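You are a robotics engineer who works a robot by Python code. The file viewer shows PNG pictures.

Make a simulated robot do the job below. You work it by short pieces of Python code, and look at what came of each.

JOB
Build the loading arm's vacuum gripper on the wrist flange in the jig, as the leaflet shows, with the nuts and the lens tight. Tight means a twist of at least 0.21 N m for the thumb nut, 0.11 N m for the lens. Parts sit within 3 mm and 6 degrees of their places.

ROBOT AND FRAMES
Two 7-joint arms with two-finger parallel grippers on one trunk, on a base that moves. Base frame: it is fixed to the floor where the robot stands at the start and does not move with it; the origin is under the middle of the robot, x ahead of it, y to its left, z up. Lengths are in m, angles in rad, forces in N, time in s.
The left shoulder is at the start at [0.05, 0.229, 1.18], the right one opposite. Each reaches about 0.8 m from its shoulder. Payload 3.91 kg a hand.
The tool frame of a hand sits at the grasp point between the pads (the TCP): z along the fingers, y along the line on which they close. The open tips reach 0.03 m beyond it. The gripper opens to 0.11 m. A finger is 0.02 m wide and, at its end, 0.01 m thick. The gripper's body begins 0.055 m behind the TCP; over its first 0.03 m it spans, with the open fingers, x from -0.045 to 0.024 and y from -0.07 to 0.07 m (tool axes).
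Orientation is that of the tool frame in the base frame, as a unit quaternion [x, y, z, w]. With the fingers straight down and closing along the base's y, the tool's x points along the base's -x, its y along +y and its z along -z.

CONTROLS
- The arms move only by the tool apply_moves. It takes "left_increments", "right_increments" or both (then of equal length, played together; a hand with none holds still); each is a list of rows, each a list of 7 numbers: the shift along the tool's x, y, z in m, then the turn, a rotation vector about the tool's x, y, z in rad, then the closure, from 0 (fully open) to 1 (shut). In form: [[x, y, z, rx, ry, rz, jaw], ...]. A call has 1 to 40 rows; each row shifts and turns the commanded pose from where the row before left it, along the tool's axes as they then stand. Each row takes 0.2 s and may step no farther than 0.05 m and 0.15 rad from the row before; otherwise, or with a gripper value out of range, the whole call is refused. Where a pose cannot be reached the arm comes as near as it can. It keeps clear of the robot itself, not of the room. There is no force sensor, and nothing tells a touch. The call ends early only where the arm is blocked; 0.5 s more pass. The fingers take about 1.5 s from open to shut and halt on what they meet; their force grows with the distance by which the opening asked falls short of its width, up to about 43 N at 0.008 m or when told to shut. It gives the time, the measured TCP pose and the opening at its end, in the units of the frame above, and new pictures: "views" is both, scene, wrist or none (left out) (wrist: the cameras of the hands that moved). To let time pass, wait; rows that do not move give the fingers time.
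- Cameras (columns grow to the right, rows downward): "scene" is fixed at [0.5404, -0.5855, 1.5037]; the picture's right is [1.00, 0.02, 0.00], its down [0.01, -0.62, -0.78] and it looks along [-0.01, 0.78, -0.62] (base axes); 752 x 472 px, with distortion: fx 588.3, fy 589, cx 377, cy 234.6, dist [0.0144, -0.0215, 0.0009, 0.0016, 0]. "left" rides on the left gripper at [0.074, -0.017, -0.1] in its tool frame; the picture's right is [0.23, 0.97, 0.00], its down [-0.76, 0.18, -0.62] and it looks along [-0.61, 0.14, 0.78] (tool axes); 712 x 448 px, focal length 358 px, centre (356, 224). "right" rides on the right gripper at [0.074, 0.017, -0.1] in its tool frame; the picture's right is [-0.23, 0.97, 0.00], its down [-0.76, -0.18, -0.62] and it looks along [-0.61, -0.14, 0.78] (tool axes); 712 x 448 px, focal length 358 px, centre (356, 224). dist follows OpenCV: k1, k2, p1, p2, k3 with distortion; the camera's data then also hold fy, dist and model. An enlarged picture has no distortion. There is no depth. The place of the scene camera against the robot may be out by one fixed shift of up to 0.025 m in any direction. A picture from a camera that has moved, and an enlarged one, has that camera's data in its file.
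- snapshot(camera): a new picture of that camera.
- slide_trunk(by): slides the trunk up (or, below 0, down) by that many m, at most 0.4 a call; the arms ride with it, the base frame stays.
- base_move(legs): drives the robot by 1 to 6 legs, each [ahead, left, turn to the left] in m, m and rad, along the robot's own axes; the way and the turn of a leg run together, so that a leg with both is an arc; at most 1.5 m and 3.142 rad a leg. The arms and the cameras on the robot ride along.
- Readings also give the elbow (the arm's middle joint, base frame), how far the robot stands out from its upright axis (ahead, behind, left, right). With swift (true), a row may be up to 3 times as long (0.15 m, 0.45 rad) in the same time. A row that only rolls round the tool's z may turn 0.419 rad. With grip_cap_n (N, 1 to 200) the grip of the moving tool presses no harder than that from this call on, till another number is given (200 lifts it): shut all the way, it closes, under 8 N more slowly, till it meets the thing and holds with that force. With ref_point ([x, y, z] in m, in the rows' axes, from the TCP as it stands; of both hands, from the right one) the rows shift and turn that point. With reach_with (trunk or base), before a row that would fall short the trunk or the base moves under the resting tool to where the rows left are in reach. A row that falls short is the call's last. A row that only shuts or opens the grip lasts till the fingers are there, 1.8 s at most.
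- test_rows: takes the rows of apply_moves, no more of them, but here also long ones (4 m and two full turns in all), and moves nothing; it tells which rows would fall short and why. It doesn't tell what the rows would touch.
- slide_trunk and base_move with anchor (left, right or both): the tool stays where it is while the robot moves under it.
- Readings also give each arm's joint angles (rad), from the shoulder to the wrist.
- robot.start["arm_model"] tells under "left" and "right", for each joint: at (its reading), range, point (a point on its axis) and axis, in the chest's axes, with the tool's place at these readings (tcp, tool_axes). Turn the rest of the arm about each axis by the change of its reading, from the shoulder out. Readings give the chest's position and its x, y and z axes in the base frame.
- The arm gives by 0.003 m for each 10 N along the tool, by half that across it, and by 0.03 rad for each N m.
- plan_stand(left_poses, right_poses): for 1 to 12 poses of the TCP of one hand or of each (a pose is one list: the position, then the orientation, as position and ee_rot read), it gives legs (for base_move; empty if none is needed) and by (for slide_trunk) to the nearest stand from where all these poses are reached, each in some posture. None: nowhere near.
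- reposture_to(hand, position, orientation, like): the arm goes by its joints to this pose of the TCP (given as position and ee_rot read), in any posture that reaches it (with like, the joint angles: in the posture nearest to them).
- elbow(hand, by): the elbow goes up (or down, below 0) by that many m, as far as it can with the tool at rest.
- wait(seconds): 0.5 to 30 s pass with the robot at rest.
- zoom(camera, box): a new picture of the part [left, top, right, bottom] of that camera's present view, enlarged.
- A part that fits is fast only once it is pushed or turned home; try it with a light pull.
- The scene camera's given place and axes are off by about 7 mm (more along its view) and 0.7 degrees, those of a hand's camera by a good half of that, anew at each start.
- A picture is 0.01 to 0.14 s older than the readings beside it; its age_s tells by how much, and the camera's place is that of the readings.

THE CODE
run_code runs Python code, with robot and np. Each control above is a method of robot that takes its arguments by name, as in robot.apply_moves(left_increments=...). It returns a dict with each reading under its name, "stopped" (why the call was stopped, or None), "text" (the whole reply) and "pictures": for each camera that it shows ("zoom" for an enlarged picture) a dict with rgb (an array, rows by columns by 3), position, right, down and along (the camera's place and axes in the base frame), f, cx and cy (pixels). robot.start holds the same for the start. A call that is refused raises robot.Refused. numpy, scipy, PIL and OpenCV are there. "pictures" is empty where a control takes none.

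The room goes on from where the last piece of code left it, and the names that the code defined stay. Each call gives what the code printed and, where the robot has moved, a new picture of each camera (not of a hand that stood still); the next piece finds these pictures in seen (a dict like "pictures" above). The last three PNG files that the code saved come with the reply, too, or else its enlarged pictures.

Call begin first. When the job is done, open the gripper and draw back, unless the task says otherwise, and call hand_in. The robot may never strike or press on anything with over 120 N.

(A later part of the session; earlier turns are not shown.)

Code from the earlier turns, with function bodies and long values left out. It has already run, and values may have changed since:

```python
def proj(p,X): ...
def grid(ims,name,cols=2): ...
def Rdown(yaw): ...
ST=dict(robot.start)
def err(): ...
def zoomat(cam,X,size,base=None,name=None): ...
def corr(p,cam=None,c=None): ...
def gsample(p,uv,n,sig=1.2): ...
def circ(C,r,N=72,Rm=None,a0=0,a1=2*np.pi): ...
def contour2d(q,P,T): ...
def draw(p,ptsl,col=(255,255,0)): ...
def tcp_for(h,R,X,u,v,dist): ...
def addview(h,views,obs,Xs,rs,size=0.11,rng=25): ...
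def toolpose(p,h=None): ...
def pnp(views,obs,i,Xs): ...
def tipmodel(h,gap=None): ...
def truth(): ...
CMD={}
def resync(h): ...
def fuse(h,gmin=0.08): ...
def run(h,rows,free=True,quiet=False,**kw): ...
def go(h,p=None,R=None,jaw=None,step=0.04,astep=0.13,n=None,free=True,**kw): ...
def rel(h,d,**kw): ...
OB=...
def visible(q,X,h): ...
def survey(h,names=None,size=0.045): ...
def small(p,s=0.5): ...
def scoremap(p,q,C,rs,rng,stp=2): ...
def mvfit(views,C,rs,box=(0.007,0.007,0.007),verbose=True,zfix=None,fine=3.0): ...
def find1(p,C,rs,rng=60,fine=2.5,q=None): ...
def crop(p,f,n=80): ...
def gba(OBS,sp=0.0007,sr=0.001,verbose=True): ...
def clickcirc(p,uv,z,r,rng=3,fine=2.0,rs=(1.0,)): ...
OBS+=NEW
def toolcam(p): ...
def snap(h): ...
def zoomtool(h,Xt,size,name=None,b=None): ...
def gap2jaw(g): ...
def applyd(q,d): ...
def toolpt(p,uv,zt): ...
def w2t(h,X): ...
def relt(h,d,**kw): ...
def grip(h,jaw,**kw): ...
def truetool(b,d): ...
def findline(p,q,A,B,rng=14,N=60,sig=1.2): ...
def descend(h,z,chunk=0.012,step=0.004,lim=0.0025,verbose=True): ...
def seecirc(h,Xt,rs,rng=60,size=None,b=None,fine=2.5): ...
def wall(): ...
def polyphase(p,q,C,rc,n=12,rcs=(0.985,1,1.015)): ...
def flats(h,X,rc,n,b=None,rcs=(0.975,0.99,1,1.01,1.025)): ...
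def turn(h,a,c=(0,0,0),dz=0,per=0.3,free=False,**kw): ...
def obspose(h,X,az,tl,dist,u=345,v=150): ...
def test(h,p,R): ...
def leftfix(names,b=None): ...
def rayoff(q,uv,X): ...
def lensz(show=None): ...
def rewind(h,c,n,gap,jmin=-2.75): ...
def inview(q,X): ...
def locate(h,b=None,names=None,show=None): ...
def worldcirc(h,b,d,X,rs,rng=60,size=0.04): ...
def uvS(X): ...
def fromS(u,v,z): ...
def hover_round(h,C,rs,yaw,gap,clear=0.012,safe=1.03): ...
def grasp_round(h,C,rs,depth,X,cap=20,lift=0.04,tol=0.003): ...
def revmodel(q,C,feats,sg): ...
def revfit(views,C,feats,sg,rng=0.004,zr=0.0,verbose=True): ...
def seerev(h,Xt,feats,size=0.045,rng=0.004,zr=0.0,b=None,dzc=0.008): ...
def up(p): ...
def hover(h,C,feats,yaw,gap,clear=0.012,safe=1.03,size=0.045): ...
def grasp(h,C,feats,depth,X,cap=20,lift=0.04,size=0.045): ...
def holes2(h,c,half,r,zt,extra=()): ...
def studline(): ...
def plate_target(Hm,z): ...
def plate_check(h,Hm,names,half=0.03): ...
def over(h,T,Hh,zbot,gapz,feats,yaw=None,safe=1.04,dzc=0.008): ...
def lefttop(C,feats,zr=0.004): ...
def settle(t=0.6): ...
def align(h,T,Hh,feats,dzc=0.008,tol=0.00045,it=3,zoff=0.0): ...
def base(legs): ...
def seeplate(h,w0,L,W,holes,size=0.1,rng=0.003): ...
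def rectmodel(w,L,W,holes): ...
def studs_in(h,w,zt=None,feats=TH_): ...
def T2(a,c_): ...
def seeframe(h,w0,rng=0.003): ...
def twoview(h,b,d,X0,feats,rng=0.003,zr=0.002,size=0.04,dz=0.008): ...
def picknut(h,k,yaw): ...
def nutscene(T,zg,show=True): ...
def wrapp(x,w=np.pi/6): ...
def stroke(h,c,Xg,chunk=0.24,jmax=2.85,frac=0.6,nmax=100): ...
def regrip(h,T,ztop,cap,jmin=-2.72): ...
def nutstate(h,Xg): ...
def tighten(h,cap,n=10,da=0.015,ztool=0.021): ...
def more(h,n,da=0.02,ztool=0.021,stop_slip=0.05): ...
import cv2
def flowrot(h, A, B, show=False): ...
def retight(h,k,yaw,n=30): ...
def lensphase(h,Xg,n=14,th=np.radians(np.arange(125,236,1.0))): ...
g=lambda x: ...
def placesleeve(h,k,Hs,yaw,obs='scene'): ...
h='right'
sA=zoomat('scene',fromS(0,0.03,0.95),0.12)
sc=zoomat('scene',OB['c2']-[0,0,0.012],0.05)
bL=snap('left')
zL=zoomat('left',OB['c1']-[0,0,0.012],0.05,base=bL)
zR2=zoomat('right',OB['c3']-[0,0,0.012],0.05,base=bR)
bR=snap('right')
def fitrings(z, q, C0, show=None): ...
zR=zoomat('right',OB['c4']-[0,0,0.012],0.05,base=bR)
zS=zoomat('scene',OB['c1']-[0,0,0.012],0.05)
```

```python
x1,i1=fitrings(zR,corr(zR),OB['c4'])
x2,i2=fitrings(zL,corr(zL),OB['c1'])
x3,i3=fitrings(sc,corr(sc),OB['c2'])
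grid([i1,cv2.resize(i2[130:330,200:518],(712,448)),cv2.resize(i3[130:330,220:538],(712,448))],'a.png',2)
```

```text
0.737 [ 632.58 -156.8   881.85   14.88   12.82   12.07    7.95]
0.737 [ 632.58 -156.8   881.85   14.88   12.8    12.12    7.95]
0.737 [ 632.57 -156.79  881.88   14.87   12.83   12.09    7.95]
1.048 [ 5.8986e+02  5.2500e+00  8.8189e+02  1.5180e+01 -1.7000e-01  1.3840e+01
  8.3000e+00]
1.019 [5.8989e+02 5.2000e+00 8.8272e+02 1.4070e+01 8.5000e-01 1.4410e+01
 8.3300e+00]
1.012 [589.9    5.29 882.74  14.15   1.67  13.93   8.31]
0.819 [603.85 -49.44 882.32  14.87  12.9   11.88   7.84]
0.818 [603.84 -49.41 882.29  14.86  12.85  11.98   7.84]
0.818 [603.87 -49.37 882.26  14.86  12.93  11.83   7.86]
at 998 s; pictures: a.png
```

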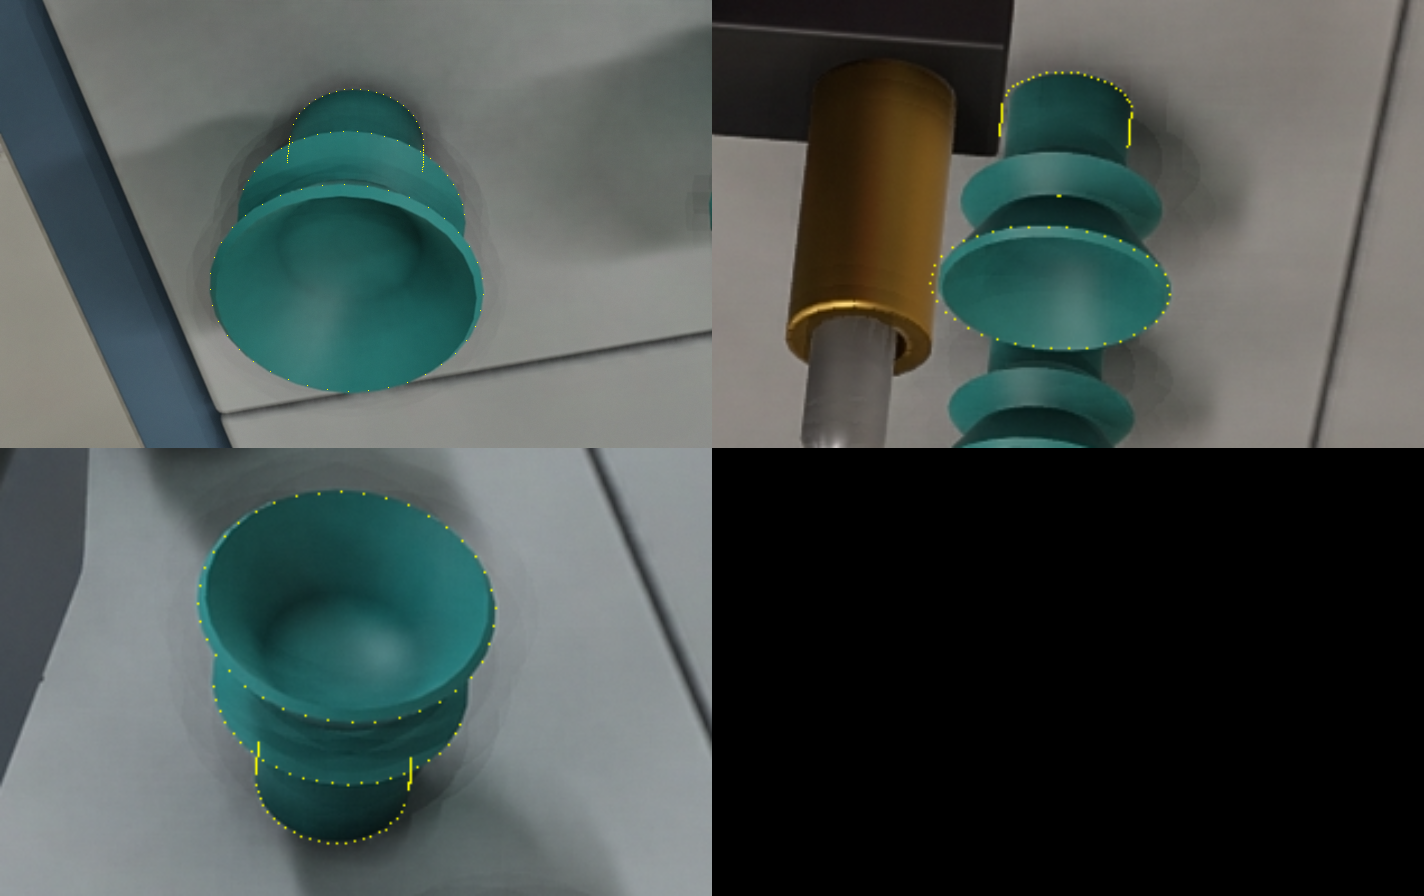

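```python
CUP=[('ring',0.0149,0,'full'),('ring',0.01285,0.012,'near'),('ring',0.008,0.027,'near')]
OB['c4']=np.array([0.6315,-0.1565,0.882]); OB['c3']=np.array([0.6178,-0.1030,0.882]); OB['c2']=np.array([0.6041,-0.0494,0.882]); OB['c1']=np.array([0.5903,0.0042,0.882])
C=OB['c4']
go(h,[0.56,-0.15,0.98],jaw=gap2jaw(0.042))
X,im0=hover(h,C,CUP,-1.32,0.042,safe=0.98,size=0.05)
Hc,ims=grasp(h,C,CUP,0.015,X,cap=15,lift=0.04,size=0.05)
Xr,_=seerev(h,Hc,CUP[:1],size=0.05,rng=0.002); Xb,im3=seerev(h,Hc,CUP[2:],size=0.05,rng=0.002)
grid([im0]+ims+[im3],'a.png',2)
```

```text
err mm [-0.3 -0.7 -0.7] mrad [ 1.4 -1.7  0.4] [1.274, 1.197, -1.424, 1.923, -1.716, 1.485, -0.848]
  fit [ 0.55  1.43 41.94] score 0.83
  fit [ 0.18 -1.32 15.  ] score 0.83
gap 0.0283 err mm [-0.4 -0.3 -0.1] mrad [-0.4 -0.2  0.3]
  fit [ 0.55  0.15 15.  ] score 0.9
gap 0.0283
  fit [ 0.6   0.16 15.  ] score 0.82
  fit [ 0.48  0.04 15.  ] score 1.01
at 1009 s; pictures: scene, right, a.png
```

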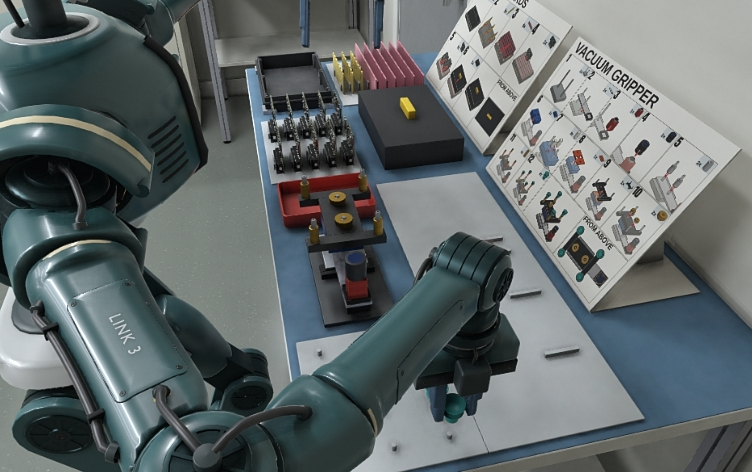

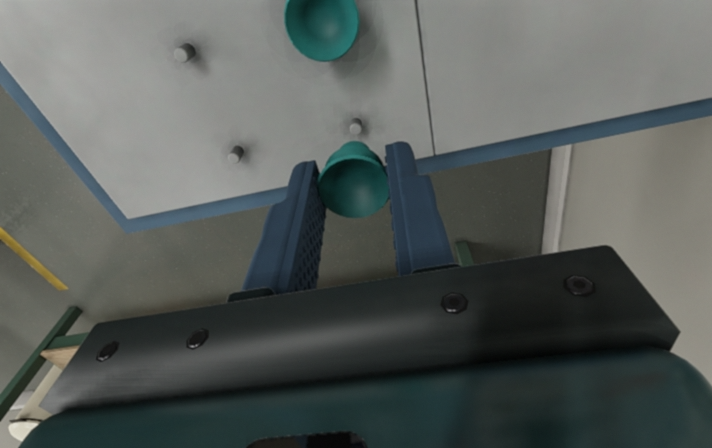

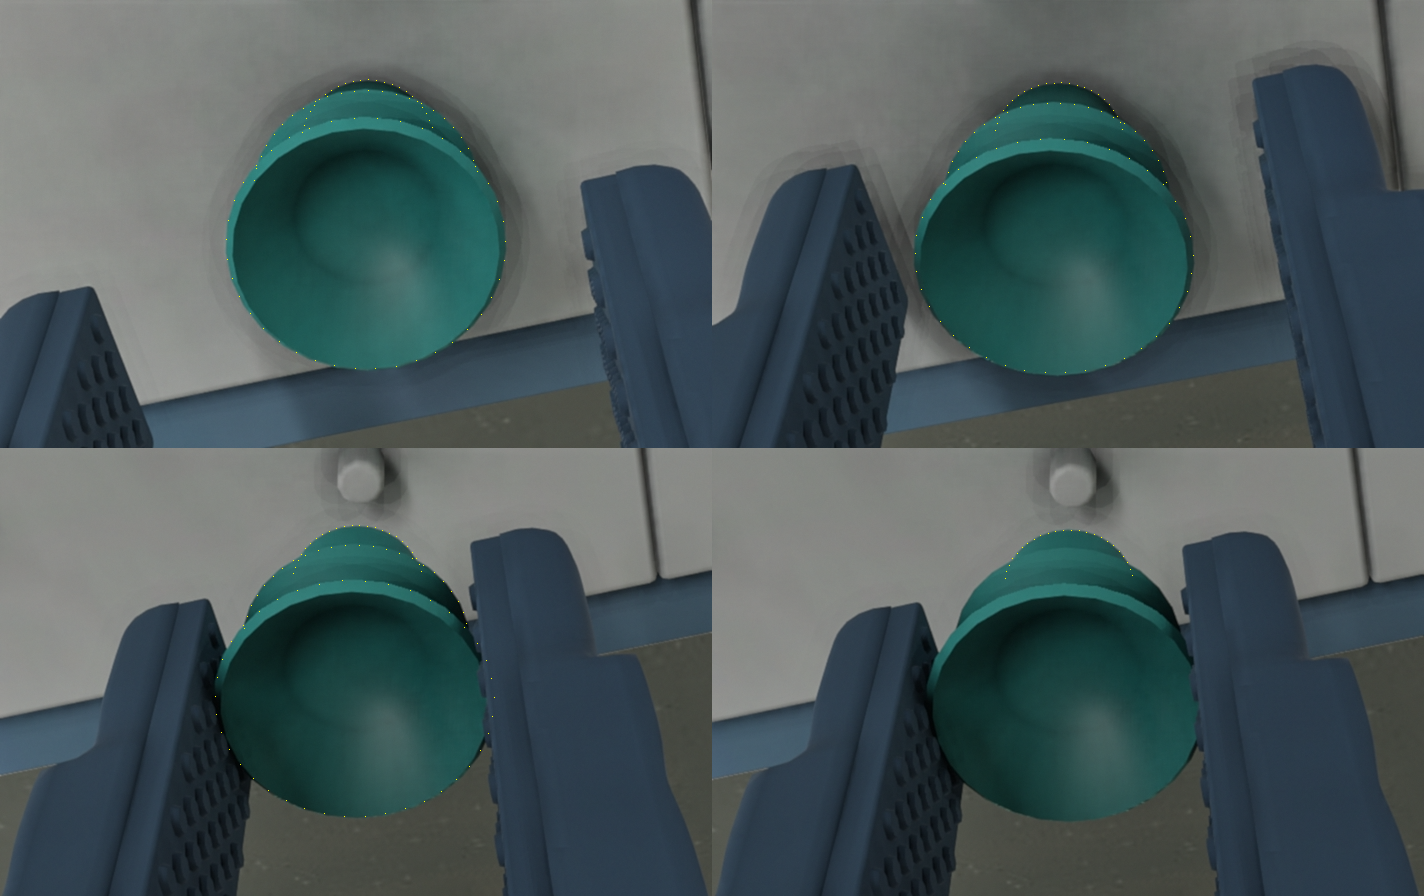

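```python
PIN2=[('ring',0.0014,0,'full'),('ring',0.0027,0,'full'),('sil',0.0039,0.004,0.011)]
T=OB['p2']; Hb=(Hc+Xb)/2
X,im0=over(h,T,Hb,0.042,0.025,PIN2,yaw=-1.32,safe=1.06)
print(ST[h+'_joint angles']); assert np.hypot(*X[:2])<0.0038
e,im1=align(h,T,Hb,PIN2,tol=0.0004,it=5)
bL=snap('left'); s2=zoomat('left',T+[0,0,0.01],0.06,base=bL)
grid([im1,s2['rgb']],'a.png',2)
```

```text
err mm [-1.4 -1.1  0.1] mrad [0.1 0.1 0.2] gap 0.0283
  fit [ 0.95 -0.57 67.01] score 0.97
[1.604, 0.347, -1.415, 1.817, -1.497, 1.724, -0.094]
  fit [ 0.84 -0.5  67.01] score 0.98
   offset [ 0.32 -0.59] err mm [-1.4 -1.1  0.1] mrad [0.1 0.1 0.2]
  fit [ 0.13 -0.12 67.04] score 1.0
   offset [-0.38 -0.21] err mm [ 0.8 -0.5  0.4] mrad [0.1 0.1 0.2]
  fit [ 0.19 -0.15 67.07] score 0.98
   offset [-0.32 -0.24] err mm [ 1.4 -0.6  0.4] mrad [0.1 0.1 0.2]
  fit [ 1.18  0.1  67.08] score 0.95
   offset [0.66 0.01] err mm [ 0.3 -1.4  0.1] mrad [0.1 0.1 0.1]
  fit [ 0.19 -0.17 67.02] score 0.97
   offset [-0.33 -0.27] err mm [-0.3 -0.4 -0.8] mrad [0.1 0.1 0.1]
at 1019 s; pictures: scene, right, a.png
```

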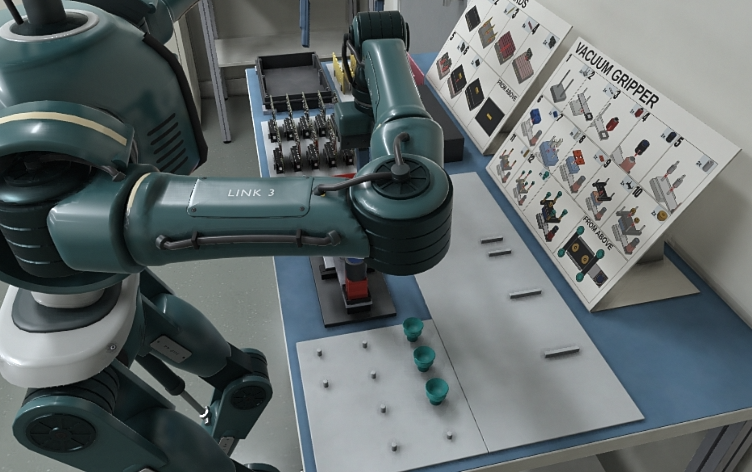

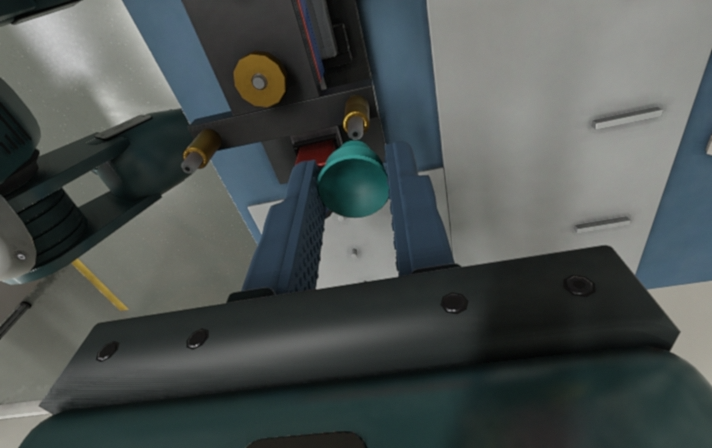

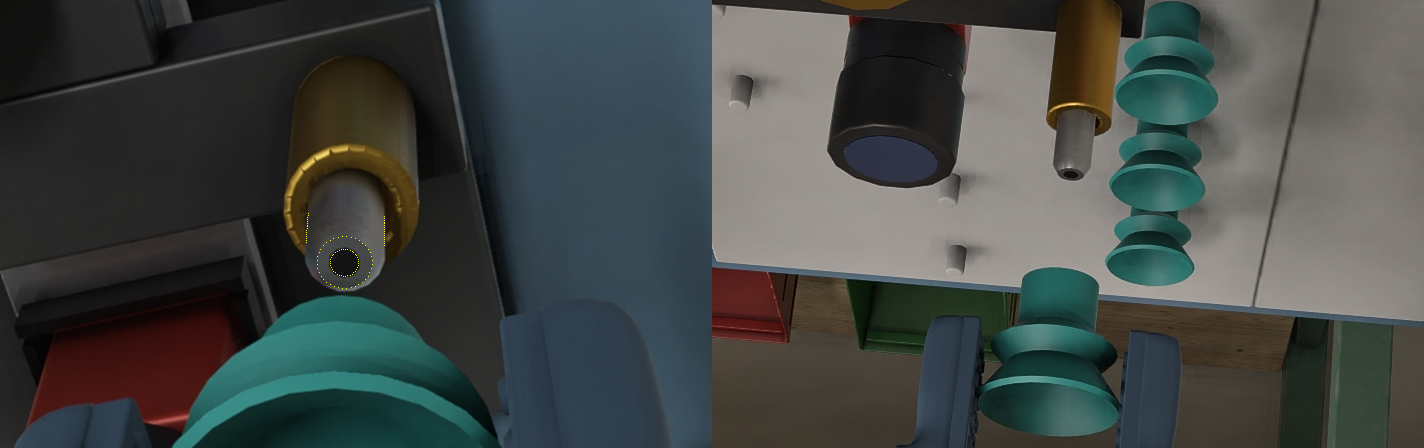

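```python
def obsinit(cam,T):
    global OBS
    b=snap('left') if cam=='left' else None
    z=zoomat(cam,T-[0,0,0.012],0.075,base=b); q=corr(z)
    X,ims=revfit([(z,q)],T,PIN2,-1,rng=0.004,verbose=False); X,ims=revfit([(z,q)],X,PIN2,-1,rng=0.002,verbose=False)
    u,v=proj(q,X); u0,v0=proj(q,T); q=dict(q); q['cx']+=u-u0; q['cy']+=v-v0
    OBS=dict(cam=cam,b=b,q=q,T=T.copy(),z0=z); print('obs shift px',round(u-u0,1),round(v-v0,1)); return ims[0]
def obscup(zg):
    T=OBS['T']; z=zoomat(OBS['cam'],T-[0,0,0.012],0.075,base=OBS['b']); q=OBS['q']
    C=np.array([T[0],T[1],zg]); X,ims=revfit([(z,q)],C,CUP,-1,rng=0.004,verbose=False)
    P=rayoff(q,proj(q,X),T)
    # frame motion: patch round the sleeve's foot
    u,v=proj(q,np.array([T[0],T[1],0.943])); u=int(u);v=int(v); H,W=z['rgb'].shape[:2]
    g0=cv2.cvtColor(OBS['z0']['rgb'],cv2.COLOR_RGB2GRAY); g1=cv2.cvtColor(z['rgb'],cv2.COLOR_RGB2GRAY)
    p0=np.array([[[u,v]]],np.float32); p1,st,e=cv2.calcOpticalFlowPyrLK(g0,g1,p0,None,winSize=(91,61),maxLevel=2)
    mm=np.linalg.norm(T-q['position'])/q['f']*1e3
    return P,(p1-p0)[0,0]*mm,ims[0]
im0=obsinit('left',T)
descend(h,T[2]+0.042+0.002,chunk=0.024,step=0.007)
P,df,im=obscup(T[2]+0.029); print(((P-T)*1e3).round(2),df.round(2),err())
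ims=[im0,im]
for k in range(6):
    rel(h,[0,0,-0.002],free=False); P,df,im=obscup(P[2]-0.0015)
    print('cmd bottom %.1f cup bottom %.1f'%((CMD[h][0][2]-0.042-T[2])*1e3,(P[2]-0.027-T[2])*1e3),((P-T)[:2]*1e3).round(2),'frame',df.round(2),err())
    if (P[2]-0.027)-(CMD[h][0][2]-0.042)>0.0025: break
ims.append(im)
grid(ims,'a.png',2)
```

```text
obs shift px -1.6 -6.4
[(1.0288, 0.0, 1.2, -0.1)]
[ 0.71  0.16 28.74] [-0.06  0.05] err mm [ 0.   1.2 -0.1] mrad [0.1 0.1 0.1]
cmd bottom -0.0 cup bottom 0.0 [-0.09 -0.02] frame [ 0.02 -0.01] err mm [ 0.4 -0.5 -0.5] mrad [0.1 0.1 0.1]
cmd bottom -2.0 cup bottom -1.3 [0.13 0.03] frame [0.02 0.  ] err mm [-0.8  0.4 -0.9] mrad [0.1 0.1 0.1]
cmd bottom -4.0 cup bottom -3.2 [0.12 0.03] frame [ 0.05 -0.02] err mm [ 0.2  0.2 -0.6] mrad [0.1 0.1 0.1]
cmd bottom -6.0 cup bottom -4.6 [0.19 0.04] frame [ 0.11 -0.06] err mm [-0.7  0.2  0.6] mrad [ 1.6 -1.1  0.1]
cmd bottom -8.0 cup bottom -5.8 [0.18 0.04] frame [ 0.15 -0.05] err mm [-0.8 -1.   0.8] mrad [ 1.6 -1.1  0.1]
cmd bottom -10.0 cup bottom -7.3 [0.35 0.07] frame [ 0.19 -0.1 ] err mm [-0.3  0.4  0.8] mrad [ 2.  -3.9  0.1]
at 1023 s; pictures: scene, right, a.png
```

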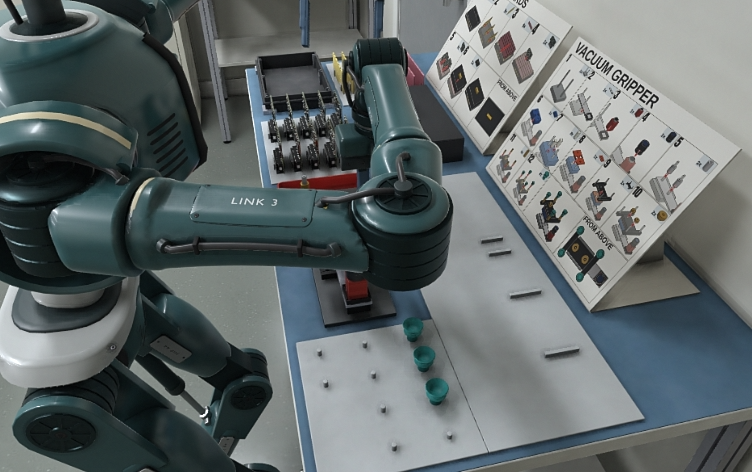

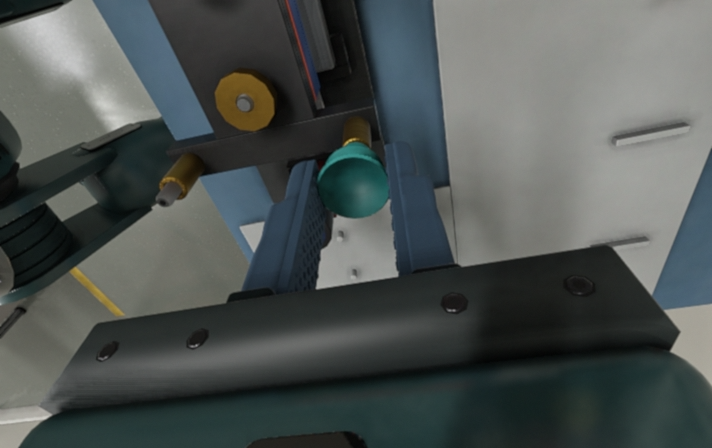

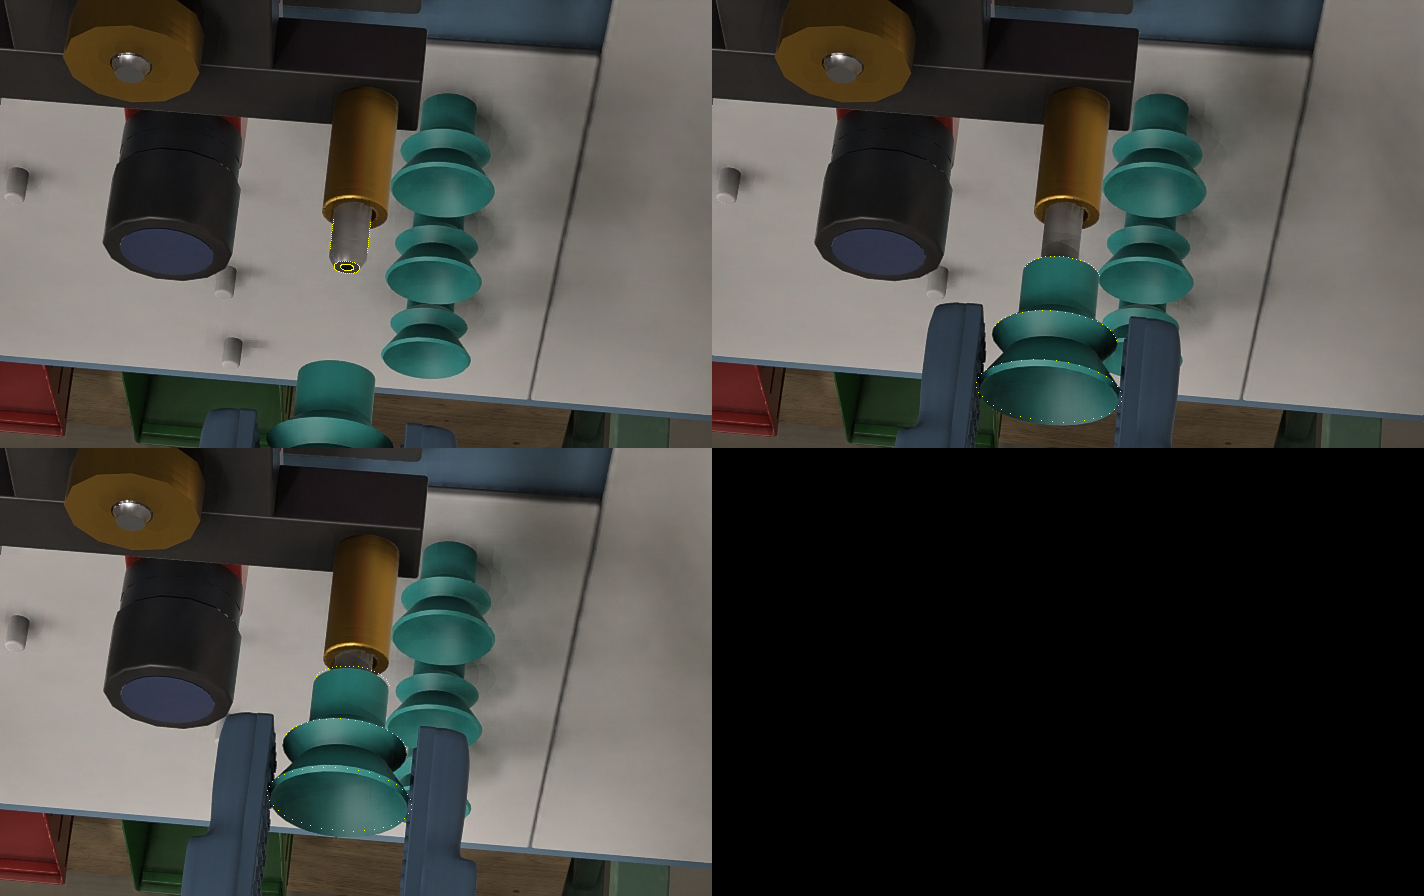

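```python
grip(h,1.0,grip_cap_n=26)
def presscup(h,P,nmax=10,step=0.0015,maxlag=0.0075,zb=0.042):
    T=OBS['T']; hist=[]
    for k in range(nmax):
        rel(h,[0,0,-step],free=False); P,df,im=obscup(P[2]-0.001)
        cb=(P[2]-0.027-T[2]); cm=CMD[h][0][2]-zb-T[2]; hist.append(cb)
        print('cmd bottom %.1f cup bottom %.1f'%(cm*1e3,cb*1e3),((P-T)[:2]*1e3).round(2),'frame',df.round(2),err(),ST[h+'_finger_gap'])
        if cb-cm>maxlag or np.linalg.norm(df)>0.9: break
        if len(hist)>2 and hist[-3]-hist[-1]<0.0004 and cb<-0.010: break
    return P,im
P,im=presscup(h,P)
X,im2=seerev(h,Hc,CUP,size=0.05,rng=0.003)
grid([im,im2],'a.png',2)
```

```text
cmd bottom -11.5 cup bottom -8.2 [0.29 0.06] frame [ 0.33 -0.1 ] err mm [-0.3 -0.3  2.4] mrad [ 1.6 -1.1  0.1] 0.0279
cmd bottom -13.0 cup bottom -8.9 [0.39 0.09] frame [ 0.41 -0.18] err mm [-0.1 -0.3  3.6] mrad [0.1 0.1 0.1] 0.0279
cmd bottom -14.5 cup bottom -11.8 [0.95 0.21] frame [ 0.66 -0.24] err mm [-0.6 -0.2  2.8] mrad [0.1 0.1 0.1] 0.0279
cmd bottom -16.0 cup bottom -13.0 [0.8  0.18] frame [ 0.64 -0.32] err mm [ 0.2 -1.5  2.4] mrad [ 1.6 -1.1  0.1] 0.0279
cmd bottom -17.5 cup bottom -13.8 [0.62 0.13] frame [ 0.6  -0.35] err mm [ 0.  -1.5  3.8] mrad [ 3.6 -5.2  0.1] 0.0279
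cmd bottom -19.0 cup bottom -14.0 [0.69 0.15] frame [ 0.66 -0.33] err mm [ 0.  -1.5  5.2] mrad [ 3.6 -5.2  0.1] 0.0279
cmd bottom -20.5 cup bottom -14.1 [0.83 0.18] frame [ 0.82 -0.41] err mm [ 0.  -1.5  6.6] mrad [ 3.6 -5.2 -1.5] 0.0279
  fit [-0.03 -0.47 15.  ] score 0.65
at 1026 s; pictures: scene, right, a.png
```

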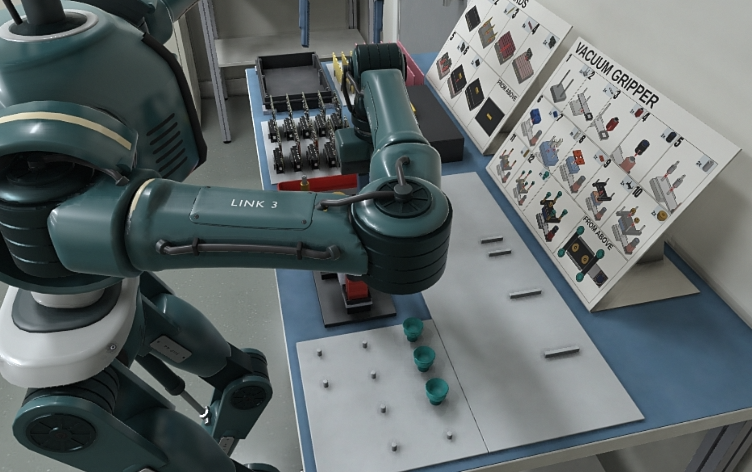

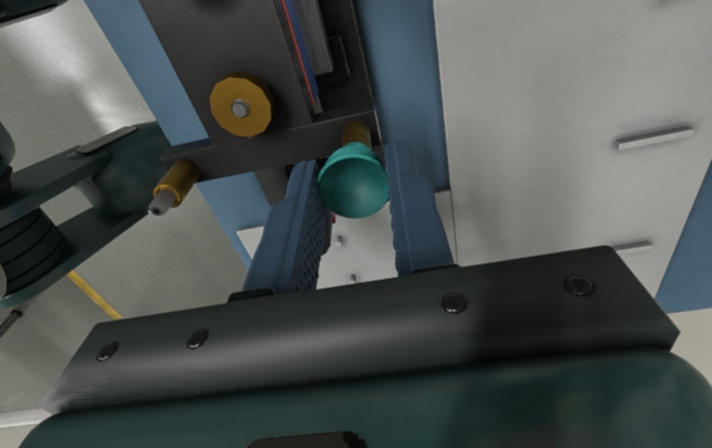

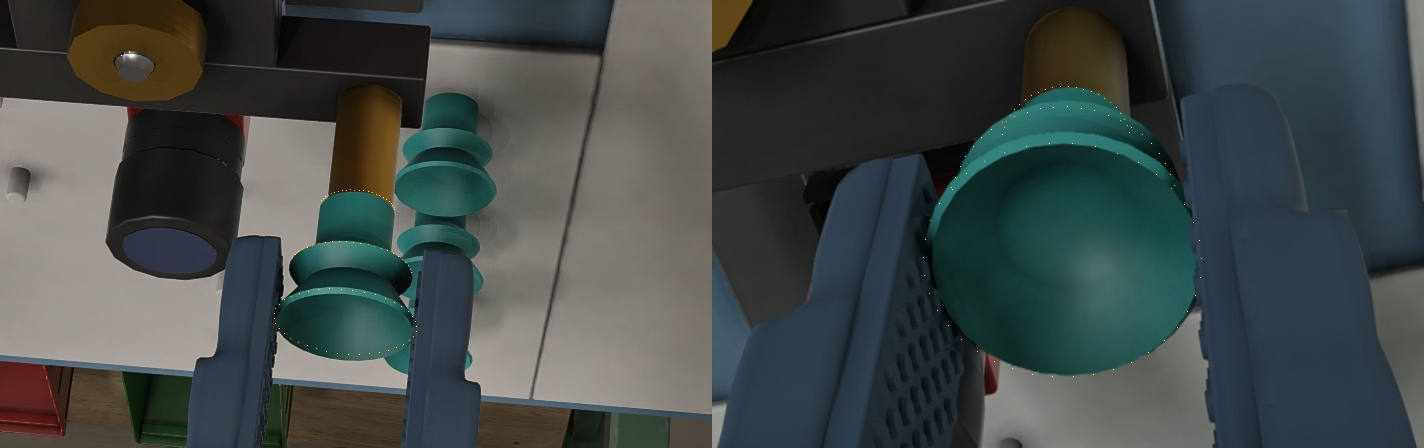

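```python
def pullcup(h,P,zb=0.042,extra=(0.0,0.001,0.001)):
    T=OBS['T']; lag=(P[2]-0.027)-(CMD[h][0][2]-zb)
    rel(h,[0,0,lag],step=0.004,free=False)
    for e_ in extra:
        if e_: rel(h,[0,0,e_],free=False)
        P,df,im=obscup(P[2]); cb=(P[2]-0.027-T[2]); cm=CMD[h][0][2]-zb-T[2]
        print('cmd bottom %.1f cup bottom %.1f'%(cm*1e3,cb*1e3),((P-T)[:2]*1e3).round(2),'frame',df.round(2),err())
        if df[1]>0.5 or cb>-0.0125: break
    return P,im
P,im=pullcup(h,P)
grid([im],'a.png',2)
```

```text
cmd bottom -14.1 cup bottom -13.7 [0.45 0.1 ] frame [ 0.45 -0.07] err mm [ 0.  -1.5  0.3] mrad [ 2.  -3.9  0.1]
cmd bottom -13.1 cup bottom -13.9 [0.19 0.04] frame [ 0.28 -0.34] err mm [ 0.  -1.6 -0.6] mrad [ 3.2 -2.4 -2.7]
cmd bottom -12.1 cup bottom -13.6 [0.04 0.01] frame [ 0.07 -0.12] err mm [ 0.  -1.6 -1.5] mrad [ 1.6 -1.1  0.1]
at 1027 s; pictures: scene, a.png
```

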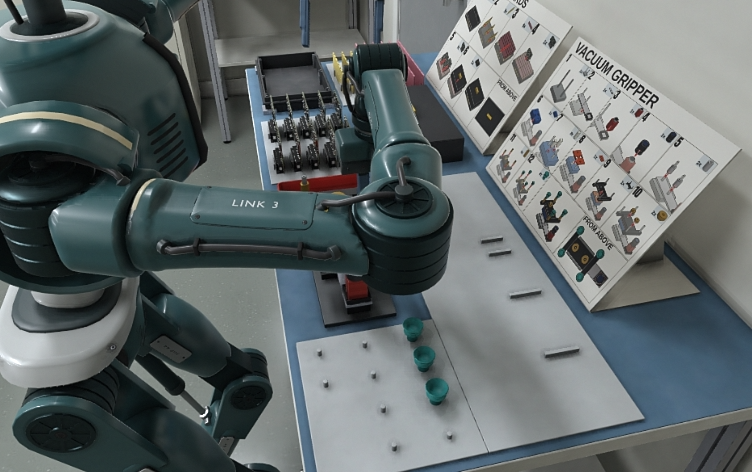

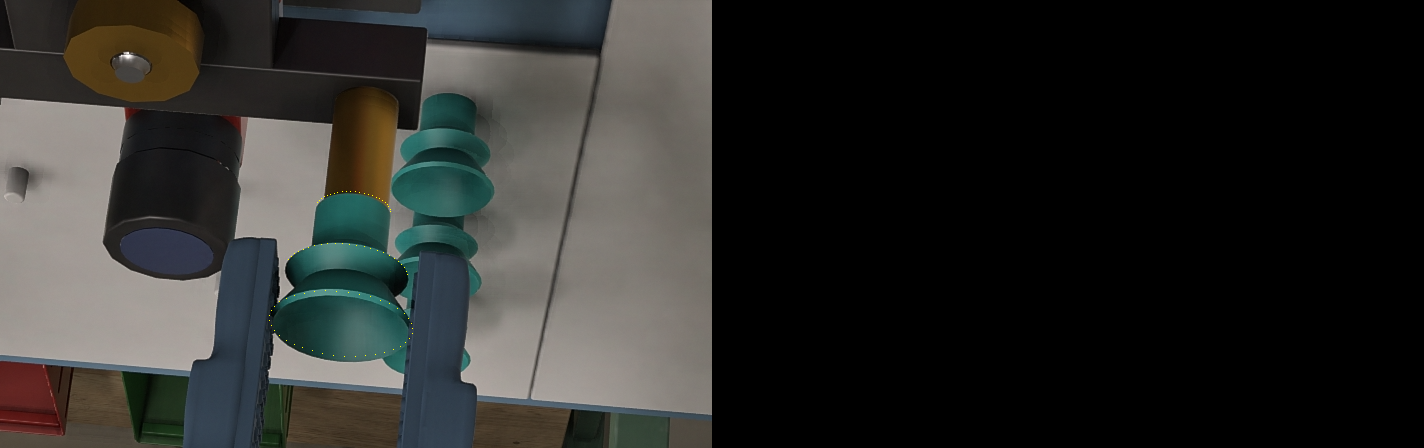

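```python
def releasecup(h):
    rel(h,[0,0,-0.0015],free=False); grip(h,gap2jaw(0.042)); settle(0.5)
    go(h,CMD[h][0]+[0,0,0.055],step=0.015)
def pickcup(h,k,yaw):
    C=OB[k]
    X,im0=hover(h,C,CUP,yaw,0.042,safe=1.065,size=0.05)
    Hc,ims=grasp(h,C,CUP,0.015,X,cap=15,lift=0.04,size=0.05)
    Xr,_=seerev(h,Hc,CUP[:1],size=0.05,rng=0.002); Xb,im3=seerev(h,Hc,CUP[2:],size=0.05,rng=0.002)
    assert np.linalg.norm(Xr-Xb)<0.001 and ST[h+'_finger_gap']>0.026
    return (Hc+Xb)/2,ims[1]
def overpin(h,k,Hb,yaw):
    T=OB[k]
    X,im0=over(h,T,Hb,0.042,0.025,PIN2,yaw=yaw,safe=1.065)
    print(ST[h+'_joint angles']); assert np.hypot(*X[:2])<0.0038
    e,im1=align(h,T,Hb,PIN2,tol=0.00045,it=5); assert np.hypot(*e)<0.0009
    return im1
releasecup(h)
zc=zoomat('left',T,0.075)
Hb,im1=pickcup(h,'c3',-1.32)
im2=overpin(h,'p3',Hb,-1.32); T=OB['p3']
im3=obsinit('left',T)
grid([zc['rgb'],im1,im2,im3],'a.png',2)
```

```text
err mm [ 0.7  0.6 -0. ] mrad [0.5 4.5 0.4] [1.323, 1.07, -1.491, 1.953, -1.73, 1.487, -0.689]
  fit [ 0.92 -0.48 42.  ] score 0.82
  fit [-0.76  0.93 15.  ] score 0.87
gap 0.0283 err mm [-0.3 -0.3 -0.4] mrad [ 6.5 -0.7  0.3]
  fit [-0.91  0.22 15.  ] score 1.03
gap 0.0283
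  fit [-0.94  0.15 15.  ] score 1.01
  fit [-0.94  0.3  15.  ] score 1.09
err mm [ 0.6  0.4 -0.6] mrad [ 1.2  1.6 -1.3] gap 0.0283
  fit [-0.24 -1.22 66.95] score 0.9
[1.597, 0.342, -1.396, 2.135, -1.45, 1.709, 0.23]
  fit [-0.77 -0.7  66.95] score 0.92
   offset [ 0.15 -0.96] err mm [ 0.6  0.4 -0.6] mrad [ 1.2  1.6 -1.3]
  fit [-1.19 -0.79 66.88] score 0.89
   offset [-0.27 -1.05] err mm [ 1.3 -0.4 -1. ] mrad [1.1 1.5 0.4]
  fit [-0.94  0.27 66.89] score 0.92
   offset [-0.01  0.01] err mm [ 1.2 -0.2  0.1] mrad [2.6 0.1 0.4]
obs shift px -6.4 -6.2
at 1045 s; pictures: scene, right, a.png
```

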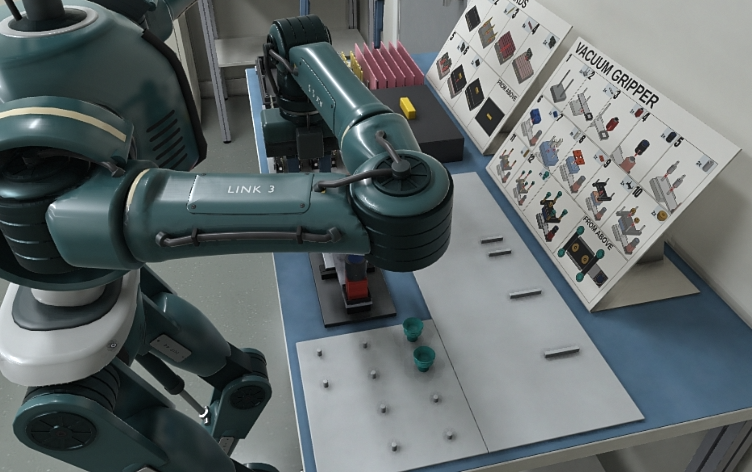

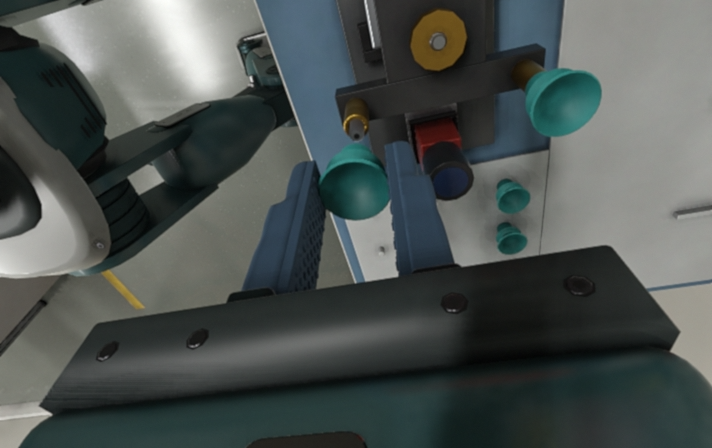

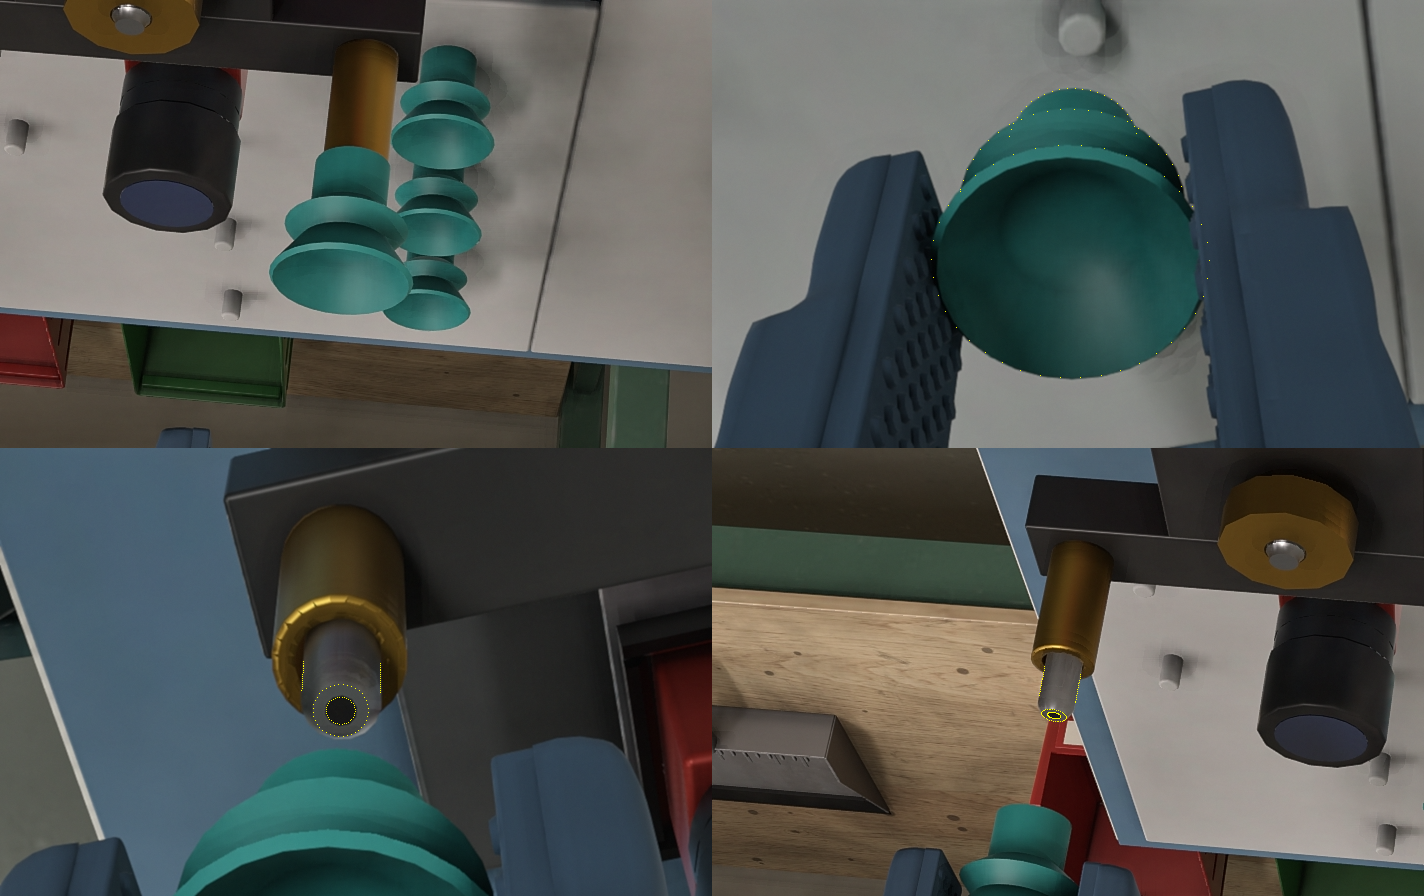

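```python
def startcup(h,T):
    descend(h,T[2]+0.042+0.002,chunk=0.024,step=0.007)
    P,df,im=obscup(T[2]+0.029); print(((P-T)*1e3).round(2),df.round(2),err())
    assert np.hypot(*(P-T)[:2])<0.0014
    for k in range(4):
        rel(h,[0,0,-0.002],free=False); P,df,im=obscup(P[2]-0.0015)
        cb=(P[2]-0.027-T[2]); cm=CMD[h][0][2]-0.042-T[2]
        print('cmd bottom %.1f cup bottom %.1f'%(cm*1e3,cb*1e3),((P-T)[:2]*1e3).round(2),'frame',df.round(2),err())
        assert cb-cm<0.0035,'caught'
    return P,im
P,im=startcup(h,T)
grip(h,1.0,grip_cap_n=26)
P,im2=presscup(h,P,nmax=12,maxlag=0.0065)
grid([im,im2],'a.png',2)
```

```text
[(1.0288, -0.2, -0.1, -0.7)]
[-0.15  0.   29.88] [-0.03  0.  ] err mm [-0.2 -0.1 -0.7] mrad [0.8 1.3 0.3]
cmd bottom -0.0 cup bottom 2.3 [-0.08  0.  ] frame [-0.01  0.02] err mm [ 0.8 -1.   0. ] mrad [3.6 1.7 0.3]
cmd bottom -2.0 cup bottom -0.4 [-0.21  0.  ] frame [-0.04  0.03] err mm [ 0.3 -0.9 -0.1] mrad [3.6 1.7 0.3]
cmd bottom -4.0 cup bottom -2.0 [-0.  0.] frame [-0.04  0.03] err mm [ 0.5 -0.   0.1] mrad [2.4 0.1 0.3]
cmd bottom -6.0 cup bottom -4.0 [ 0.13 -0.  ] frame [ 0.18 -0.04] err mm [-0.2 -1.1  0.6] mrad [2.4 0.1 0.3]
cmd bottom -7.5 cup bottom -5.3 [-0.02  0.  ] frame [ 0.1  -0.07] err mm [ 0.7 -0.8 -0.1] mrad [2.4 0.1 0.3] 0.0285
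cmd bottom -9.0 cup bottom -6.3 [ 0.11 -0.  ] frame [ 0.16 -0.09] err mm [ 0.7 -0.8  0.9] mrad [2.4 0.1 0.3] 0.0285
cmd bottom -10.5 cup bottom -6.5 [ 0.1 -0. ] frame [ 0.17 -0.1 ] err mm [ 1.3 -0.5  2.6] mrad [ 2.8 -2.7  0.3] 0.0285
cmd bottom -12.0 cup bottom -7.4 [ 0.08 -0.  ] frame [ 0.21 -0.12] err mm [ 0.9 -0.4  2. ] mrad [ 2.8 -2.7  0.3] 0.0285
cmd bottom -13.5 cup bottom -9.3 [-0.01  0.  ] frame [ 0.14 -0.04] err mm [ 0.5 -0.8  2.8] mrad [ 4.  -1.1  0.3] 0.0285
cmd bottom -15.0 cup bottom -10.9 [ 0.01 -0.  ] frame [ 0.12 -0.22] err mm [ 1.4 -1.3  2.7] mrad [ 4.  -1.1 -1.2] 0.0285
cmd bottom -16.5 cup bottom -11.6 [-0.07  0.  ] frame [ 0.06 -0.16] err mm [0.9 0.1 2.7] mrad [ 4.  -1.1 -1.2] 0.0285
cmd bottom -18.0 cup bottom -12.7 [-0.05  0.  ] frame [ 0.17 -0.27] err mm [0.8 0.1 4. ] mrad [ 4.  -1.1 -1.2] 0.0285
cmd bottom -19.5 cup bottom -12.8 [ 0.07 -0.  ] frame [ 0.26 -0.26] err mm [0.8 0.1 5.4] mrad [ 4.  -1.1 -1.2] 0.0285
at 1053 s; pictures: scene, right, a.png
```

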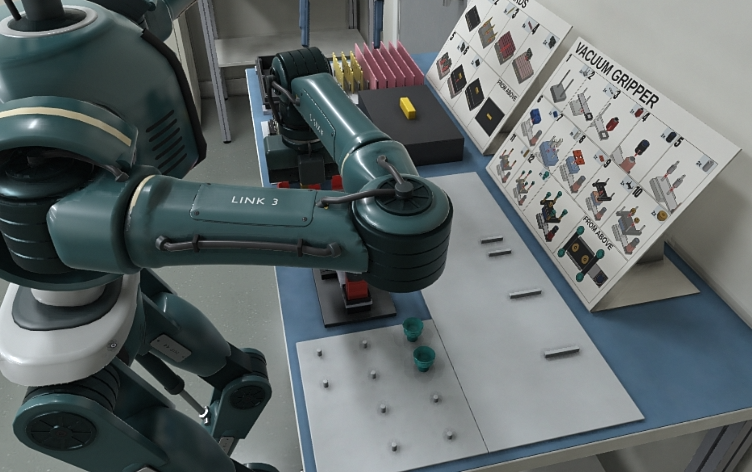

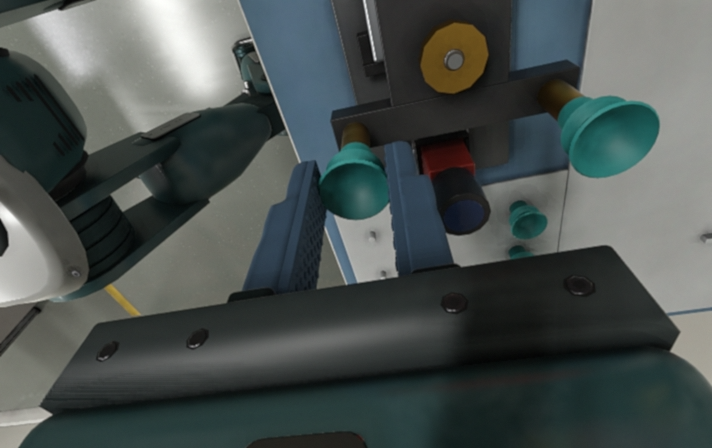

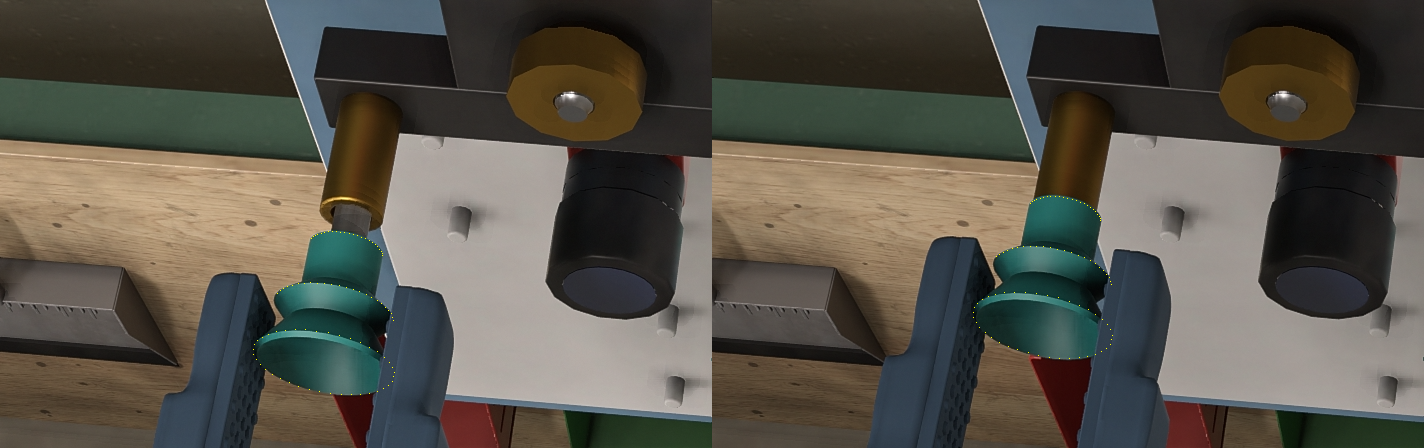

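```python
P,im2=presscup(h,P,nmax=1)
def pullcup(h,P,zb=0.042,off=0.0,extra=(0.0,0.001,0.001)):
    T=OBS['T']; lag=(P[2]-0.027)-(CMD[h][0][2]-zb)-off; cb0=P[2]-0.027-T[2]
    rel(h,[0,0,lag],step=0.004,free=False)
    for e_ in extra:
        if e_: rel(h,[0,0,e_],free=False)
        P,df,im=obscup(P[2]); cb=(P[2]-0.027-T[2]); cm=CMD[h][0][2]-zb-T[2]
        print('cmd bottom %.1f cup bottom %.1f'%(cm*1e3,cb*1e3),((P-T)[:2]*1e3).round(2),'frame',df.round(2),err())
        if df[1]>0.5 or cb>cb0+0.0012: break
    return P,im
P,im=pullcup(h,P,off=0.001)
grid([im2,im],'a.png',2)
```

```text
cmd bottom -21.0 cup bottom -12.9 [ 0.07 -0.  ] frame [ 0.3 -0.3] err mm [0.7 0.1 6.8] mrad [ 4.  -1.1 -1.2] 0.0285
cmd bottom -13.9 cup bottom -12.6 [-0.21  0.  ] frame [-0.11 -0.02] err mm [ 1.   0.3 -0.1] mrad [ 0.5  4.1 -2.5]
cmd bottom -12.9 cup bottom -12.9 [-0.31  0.01] frame [-0.19 -0.37] err mm [ 1.   0.2 -0.9] mrad [2.1 2.9 0.3]
cmd bottom -11.9 cup bottom -12.5 [-0.29  0.01] frame [-0.26 -0.16] err mm [ 1.1  0.2 -1.7] mrad [3.3 4.5 0.3]
at 1055 s; pictures: scene, a.png
```

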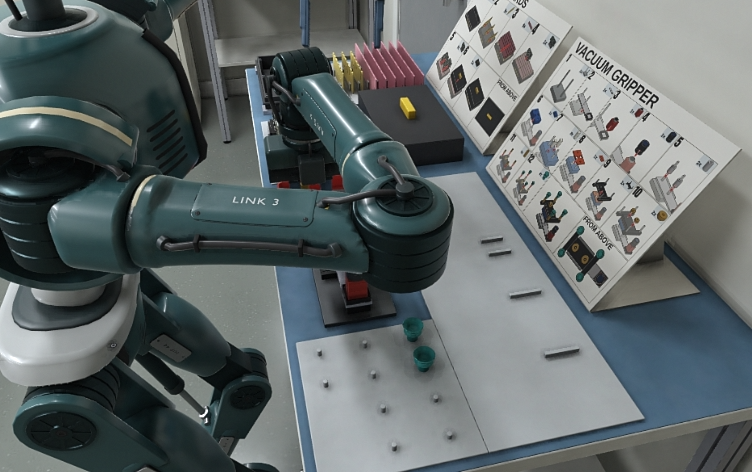

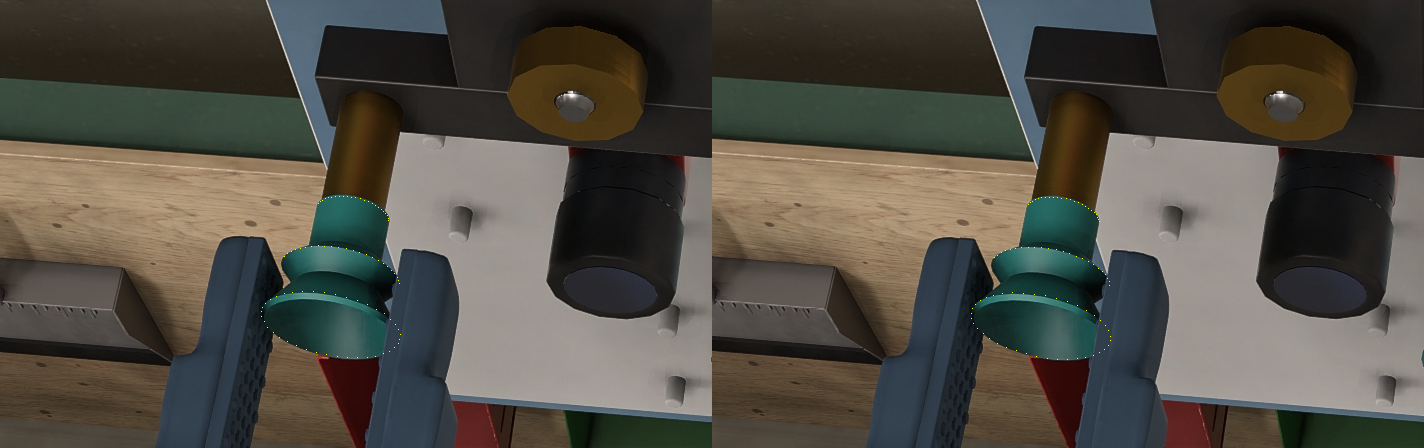

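```python
releasecup(h)
PL,RL=obspose('left',fromS(0,0.09,0.98),1.55,0.55,0.42); print(PL,test('left',PL,RL))
go('left',PL,RL)
Hb,im1=pickcup(h,'c2',-1.32)
T=OB['p1']; print(test(h,[T[0],T[1],1.065],Rdown(-1.32)))
im2=overpin(h,'p1',Hb,-1.32)
im3=obsinit('left',T)
grid([im1,im2,im3],'a.png',2)
```

```text
[0.45281838 0.47996377 1.15453346] every row is in reach
err mm [-0.2 -0.1  1. ] mrad [-4.1  0.7  0.2] [1.26, 0.92, -1.426, 1.967, -1.782, 1.552, -0.539]
  fit [ 0.39  0.25 42.08] score 0.83
  fit [-0.38 -0.53 15.  ] score 0.83
gap 0.0284 err mm [-0.1 -0.6 -2.2] mrad [-3.5  0.6  0.2]
  fit [-1.17 -0.   15.  ] score 0.84
gap 0.0282
  fit [-1.51 -0.41 15.  ] score 0.75
  fit [-1.2   0.08 15.  ] score 1.06
every row is in reach
err mm [ 0.8 -0.6  0.9] mrad [1.3 1.4 0.3] gap 0.0282
  fit [-1.44 -0.26 67.07] score 0.95
[1.611, -0.044, -1.428, 1.463, -1.543, 1.714, -0.063]
  fit [-1.7   0.42 67.07] score 0.95
   offset [-0.51  0.38] err mm [ 0.8 -0.6  0.9] mrad [1.3 1.4 0.3]
  fit [-1.12  0.48 67.  ] score 0.92
   offset [0.06 0.44] err mm [-0.4 -0.9 -0.9] mrad [1.2 1.2 0.3]
obs shift px -3.9 -4.3
at 1072 s; pictures: scene, right, left, a.png
```

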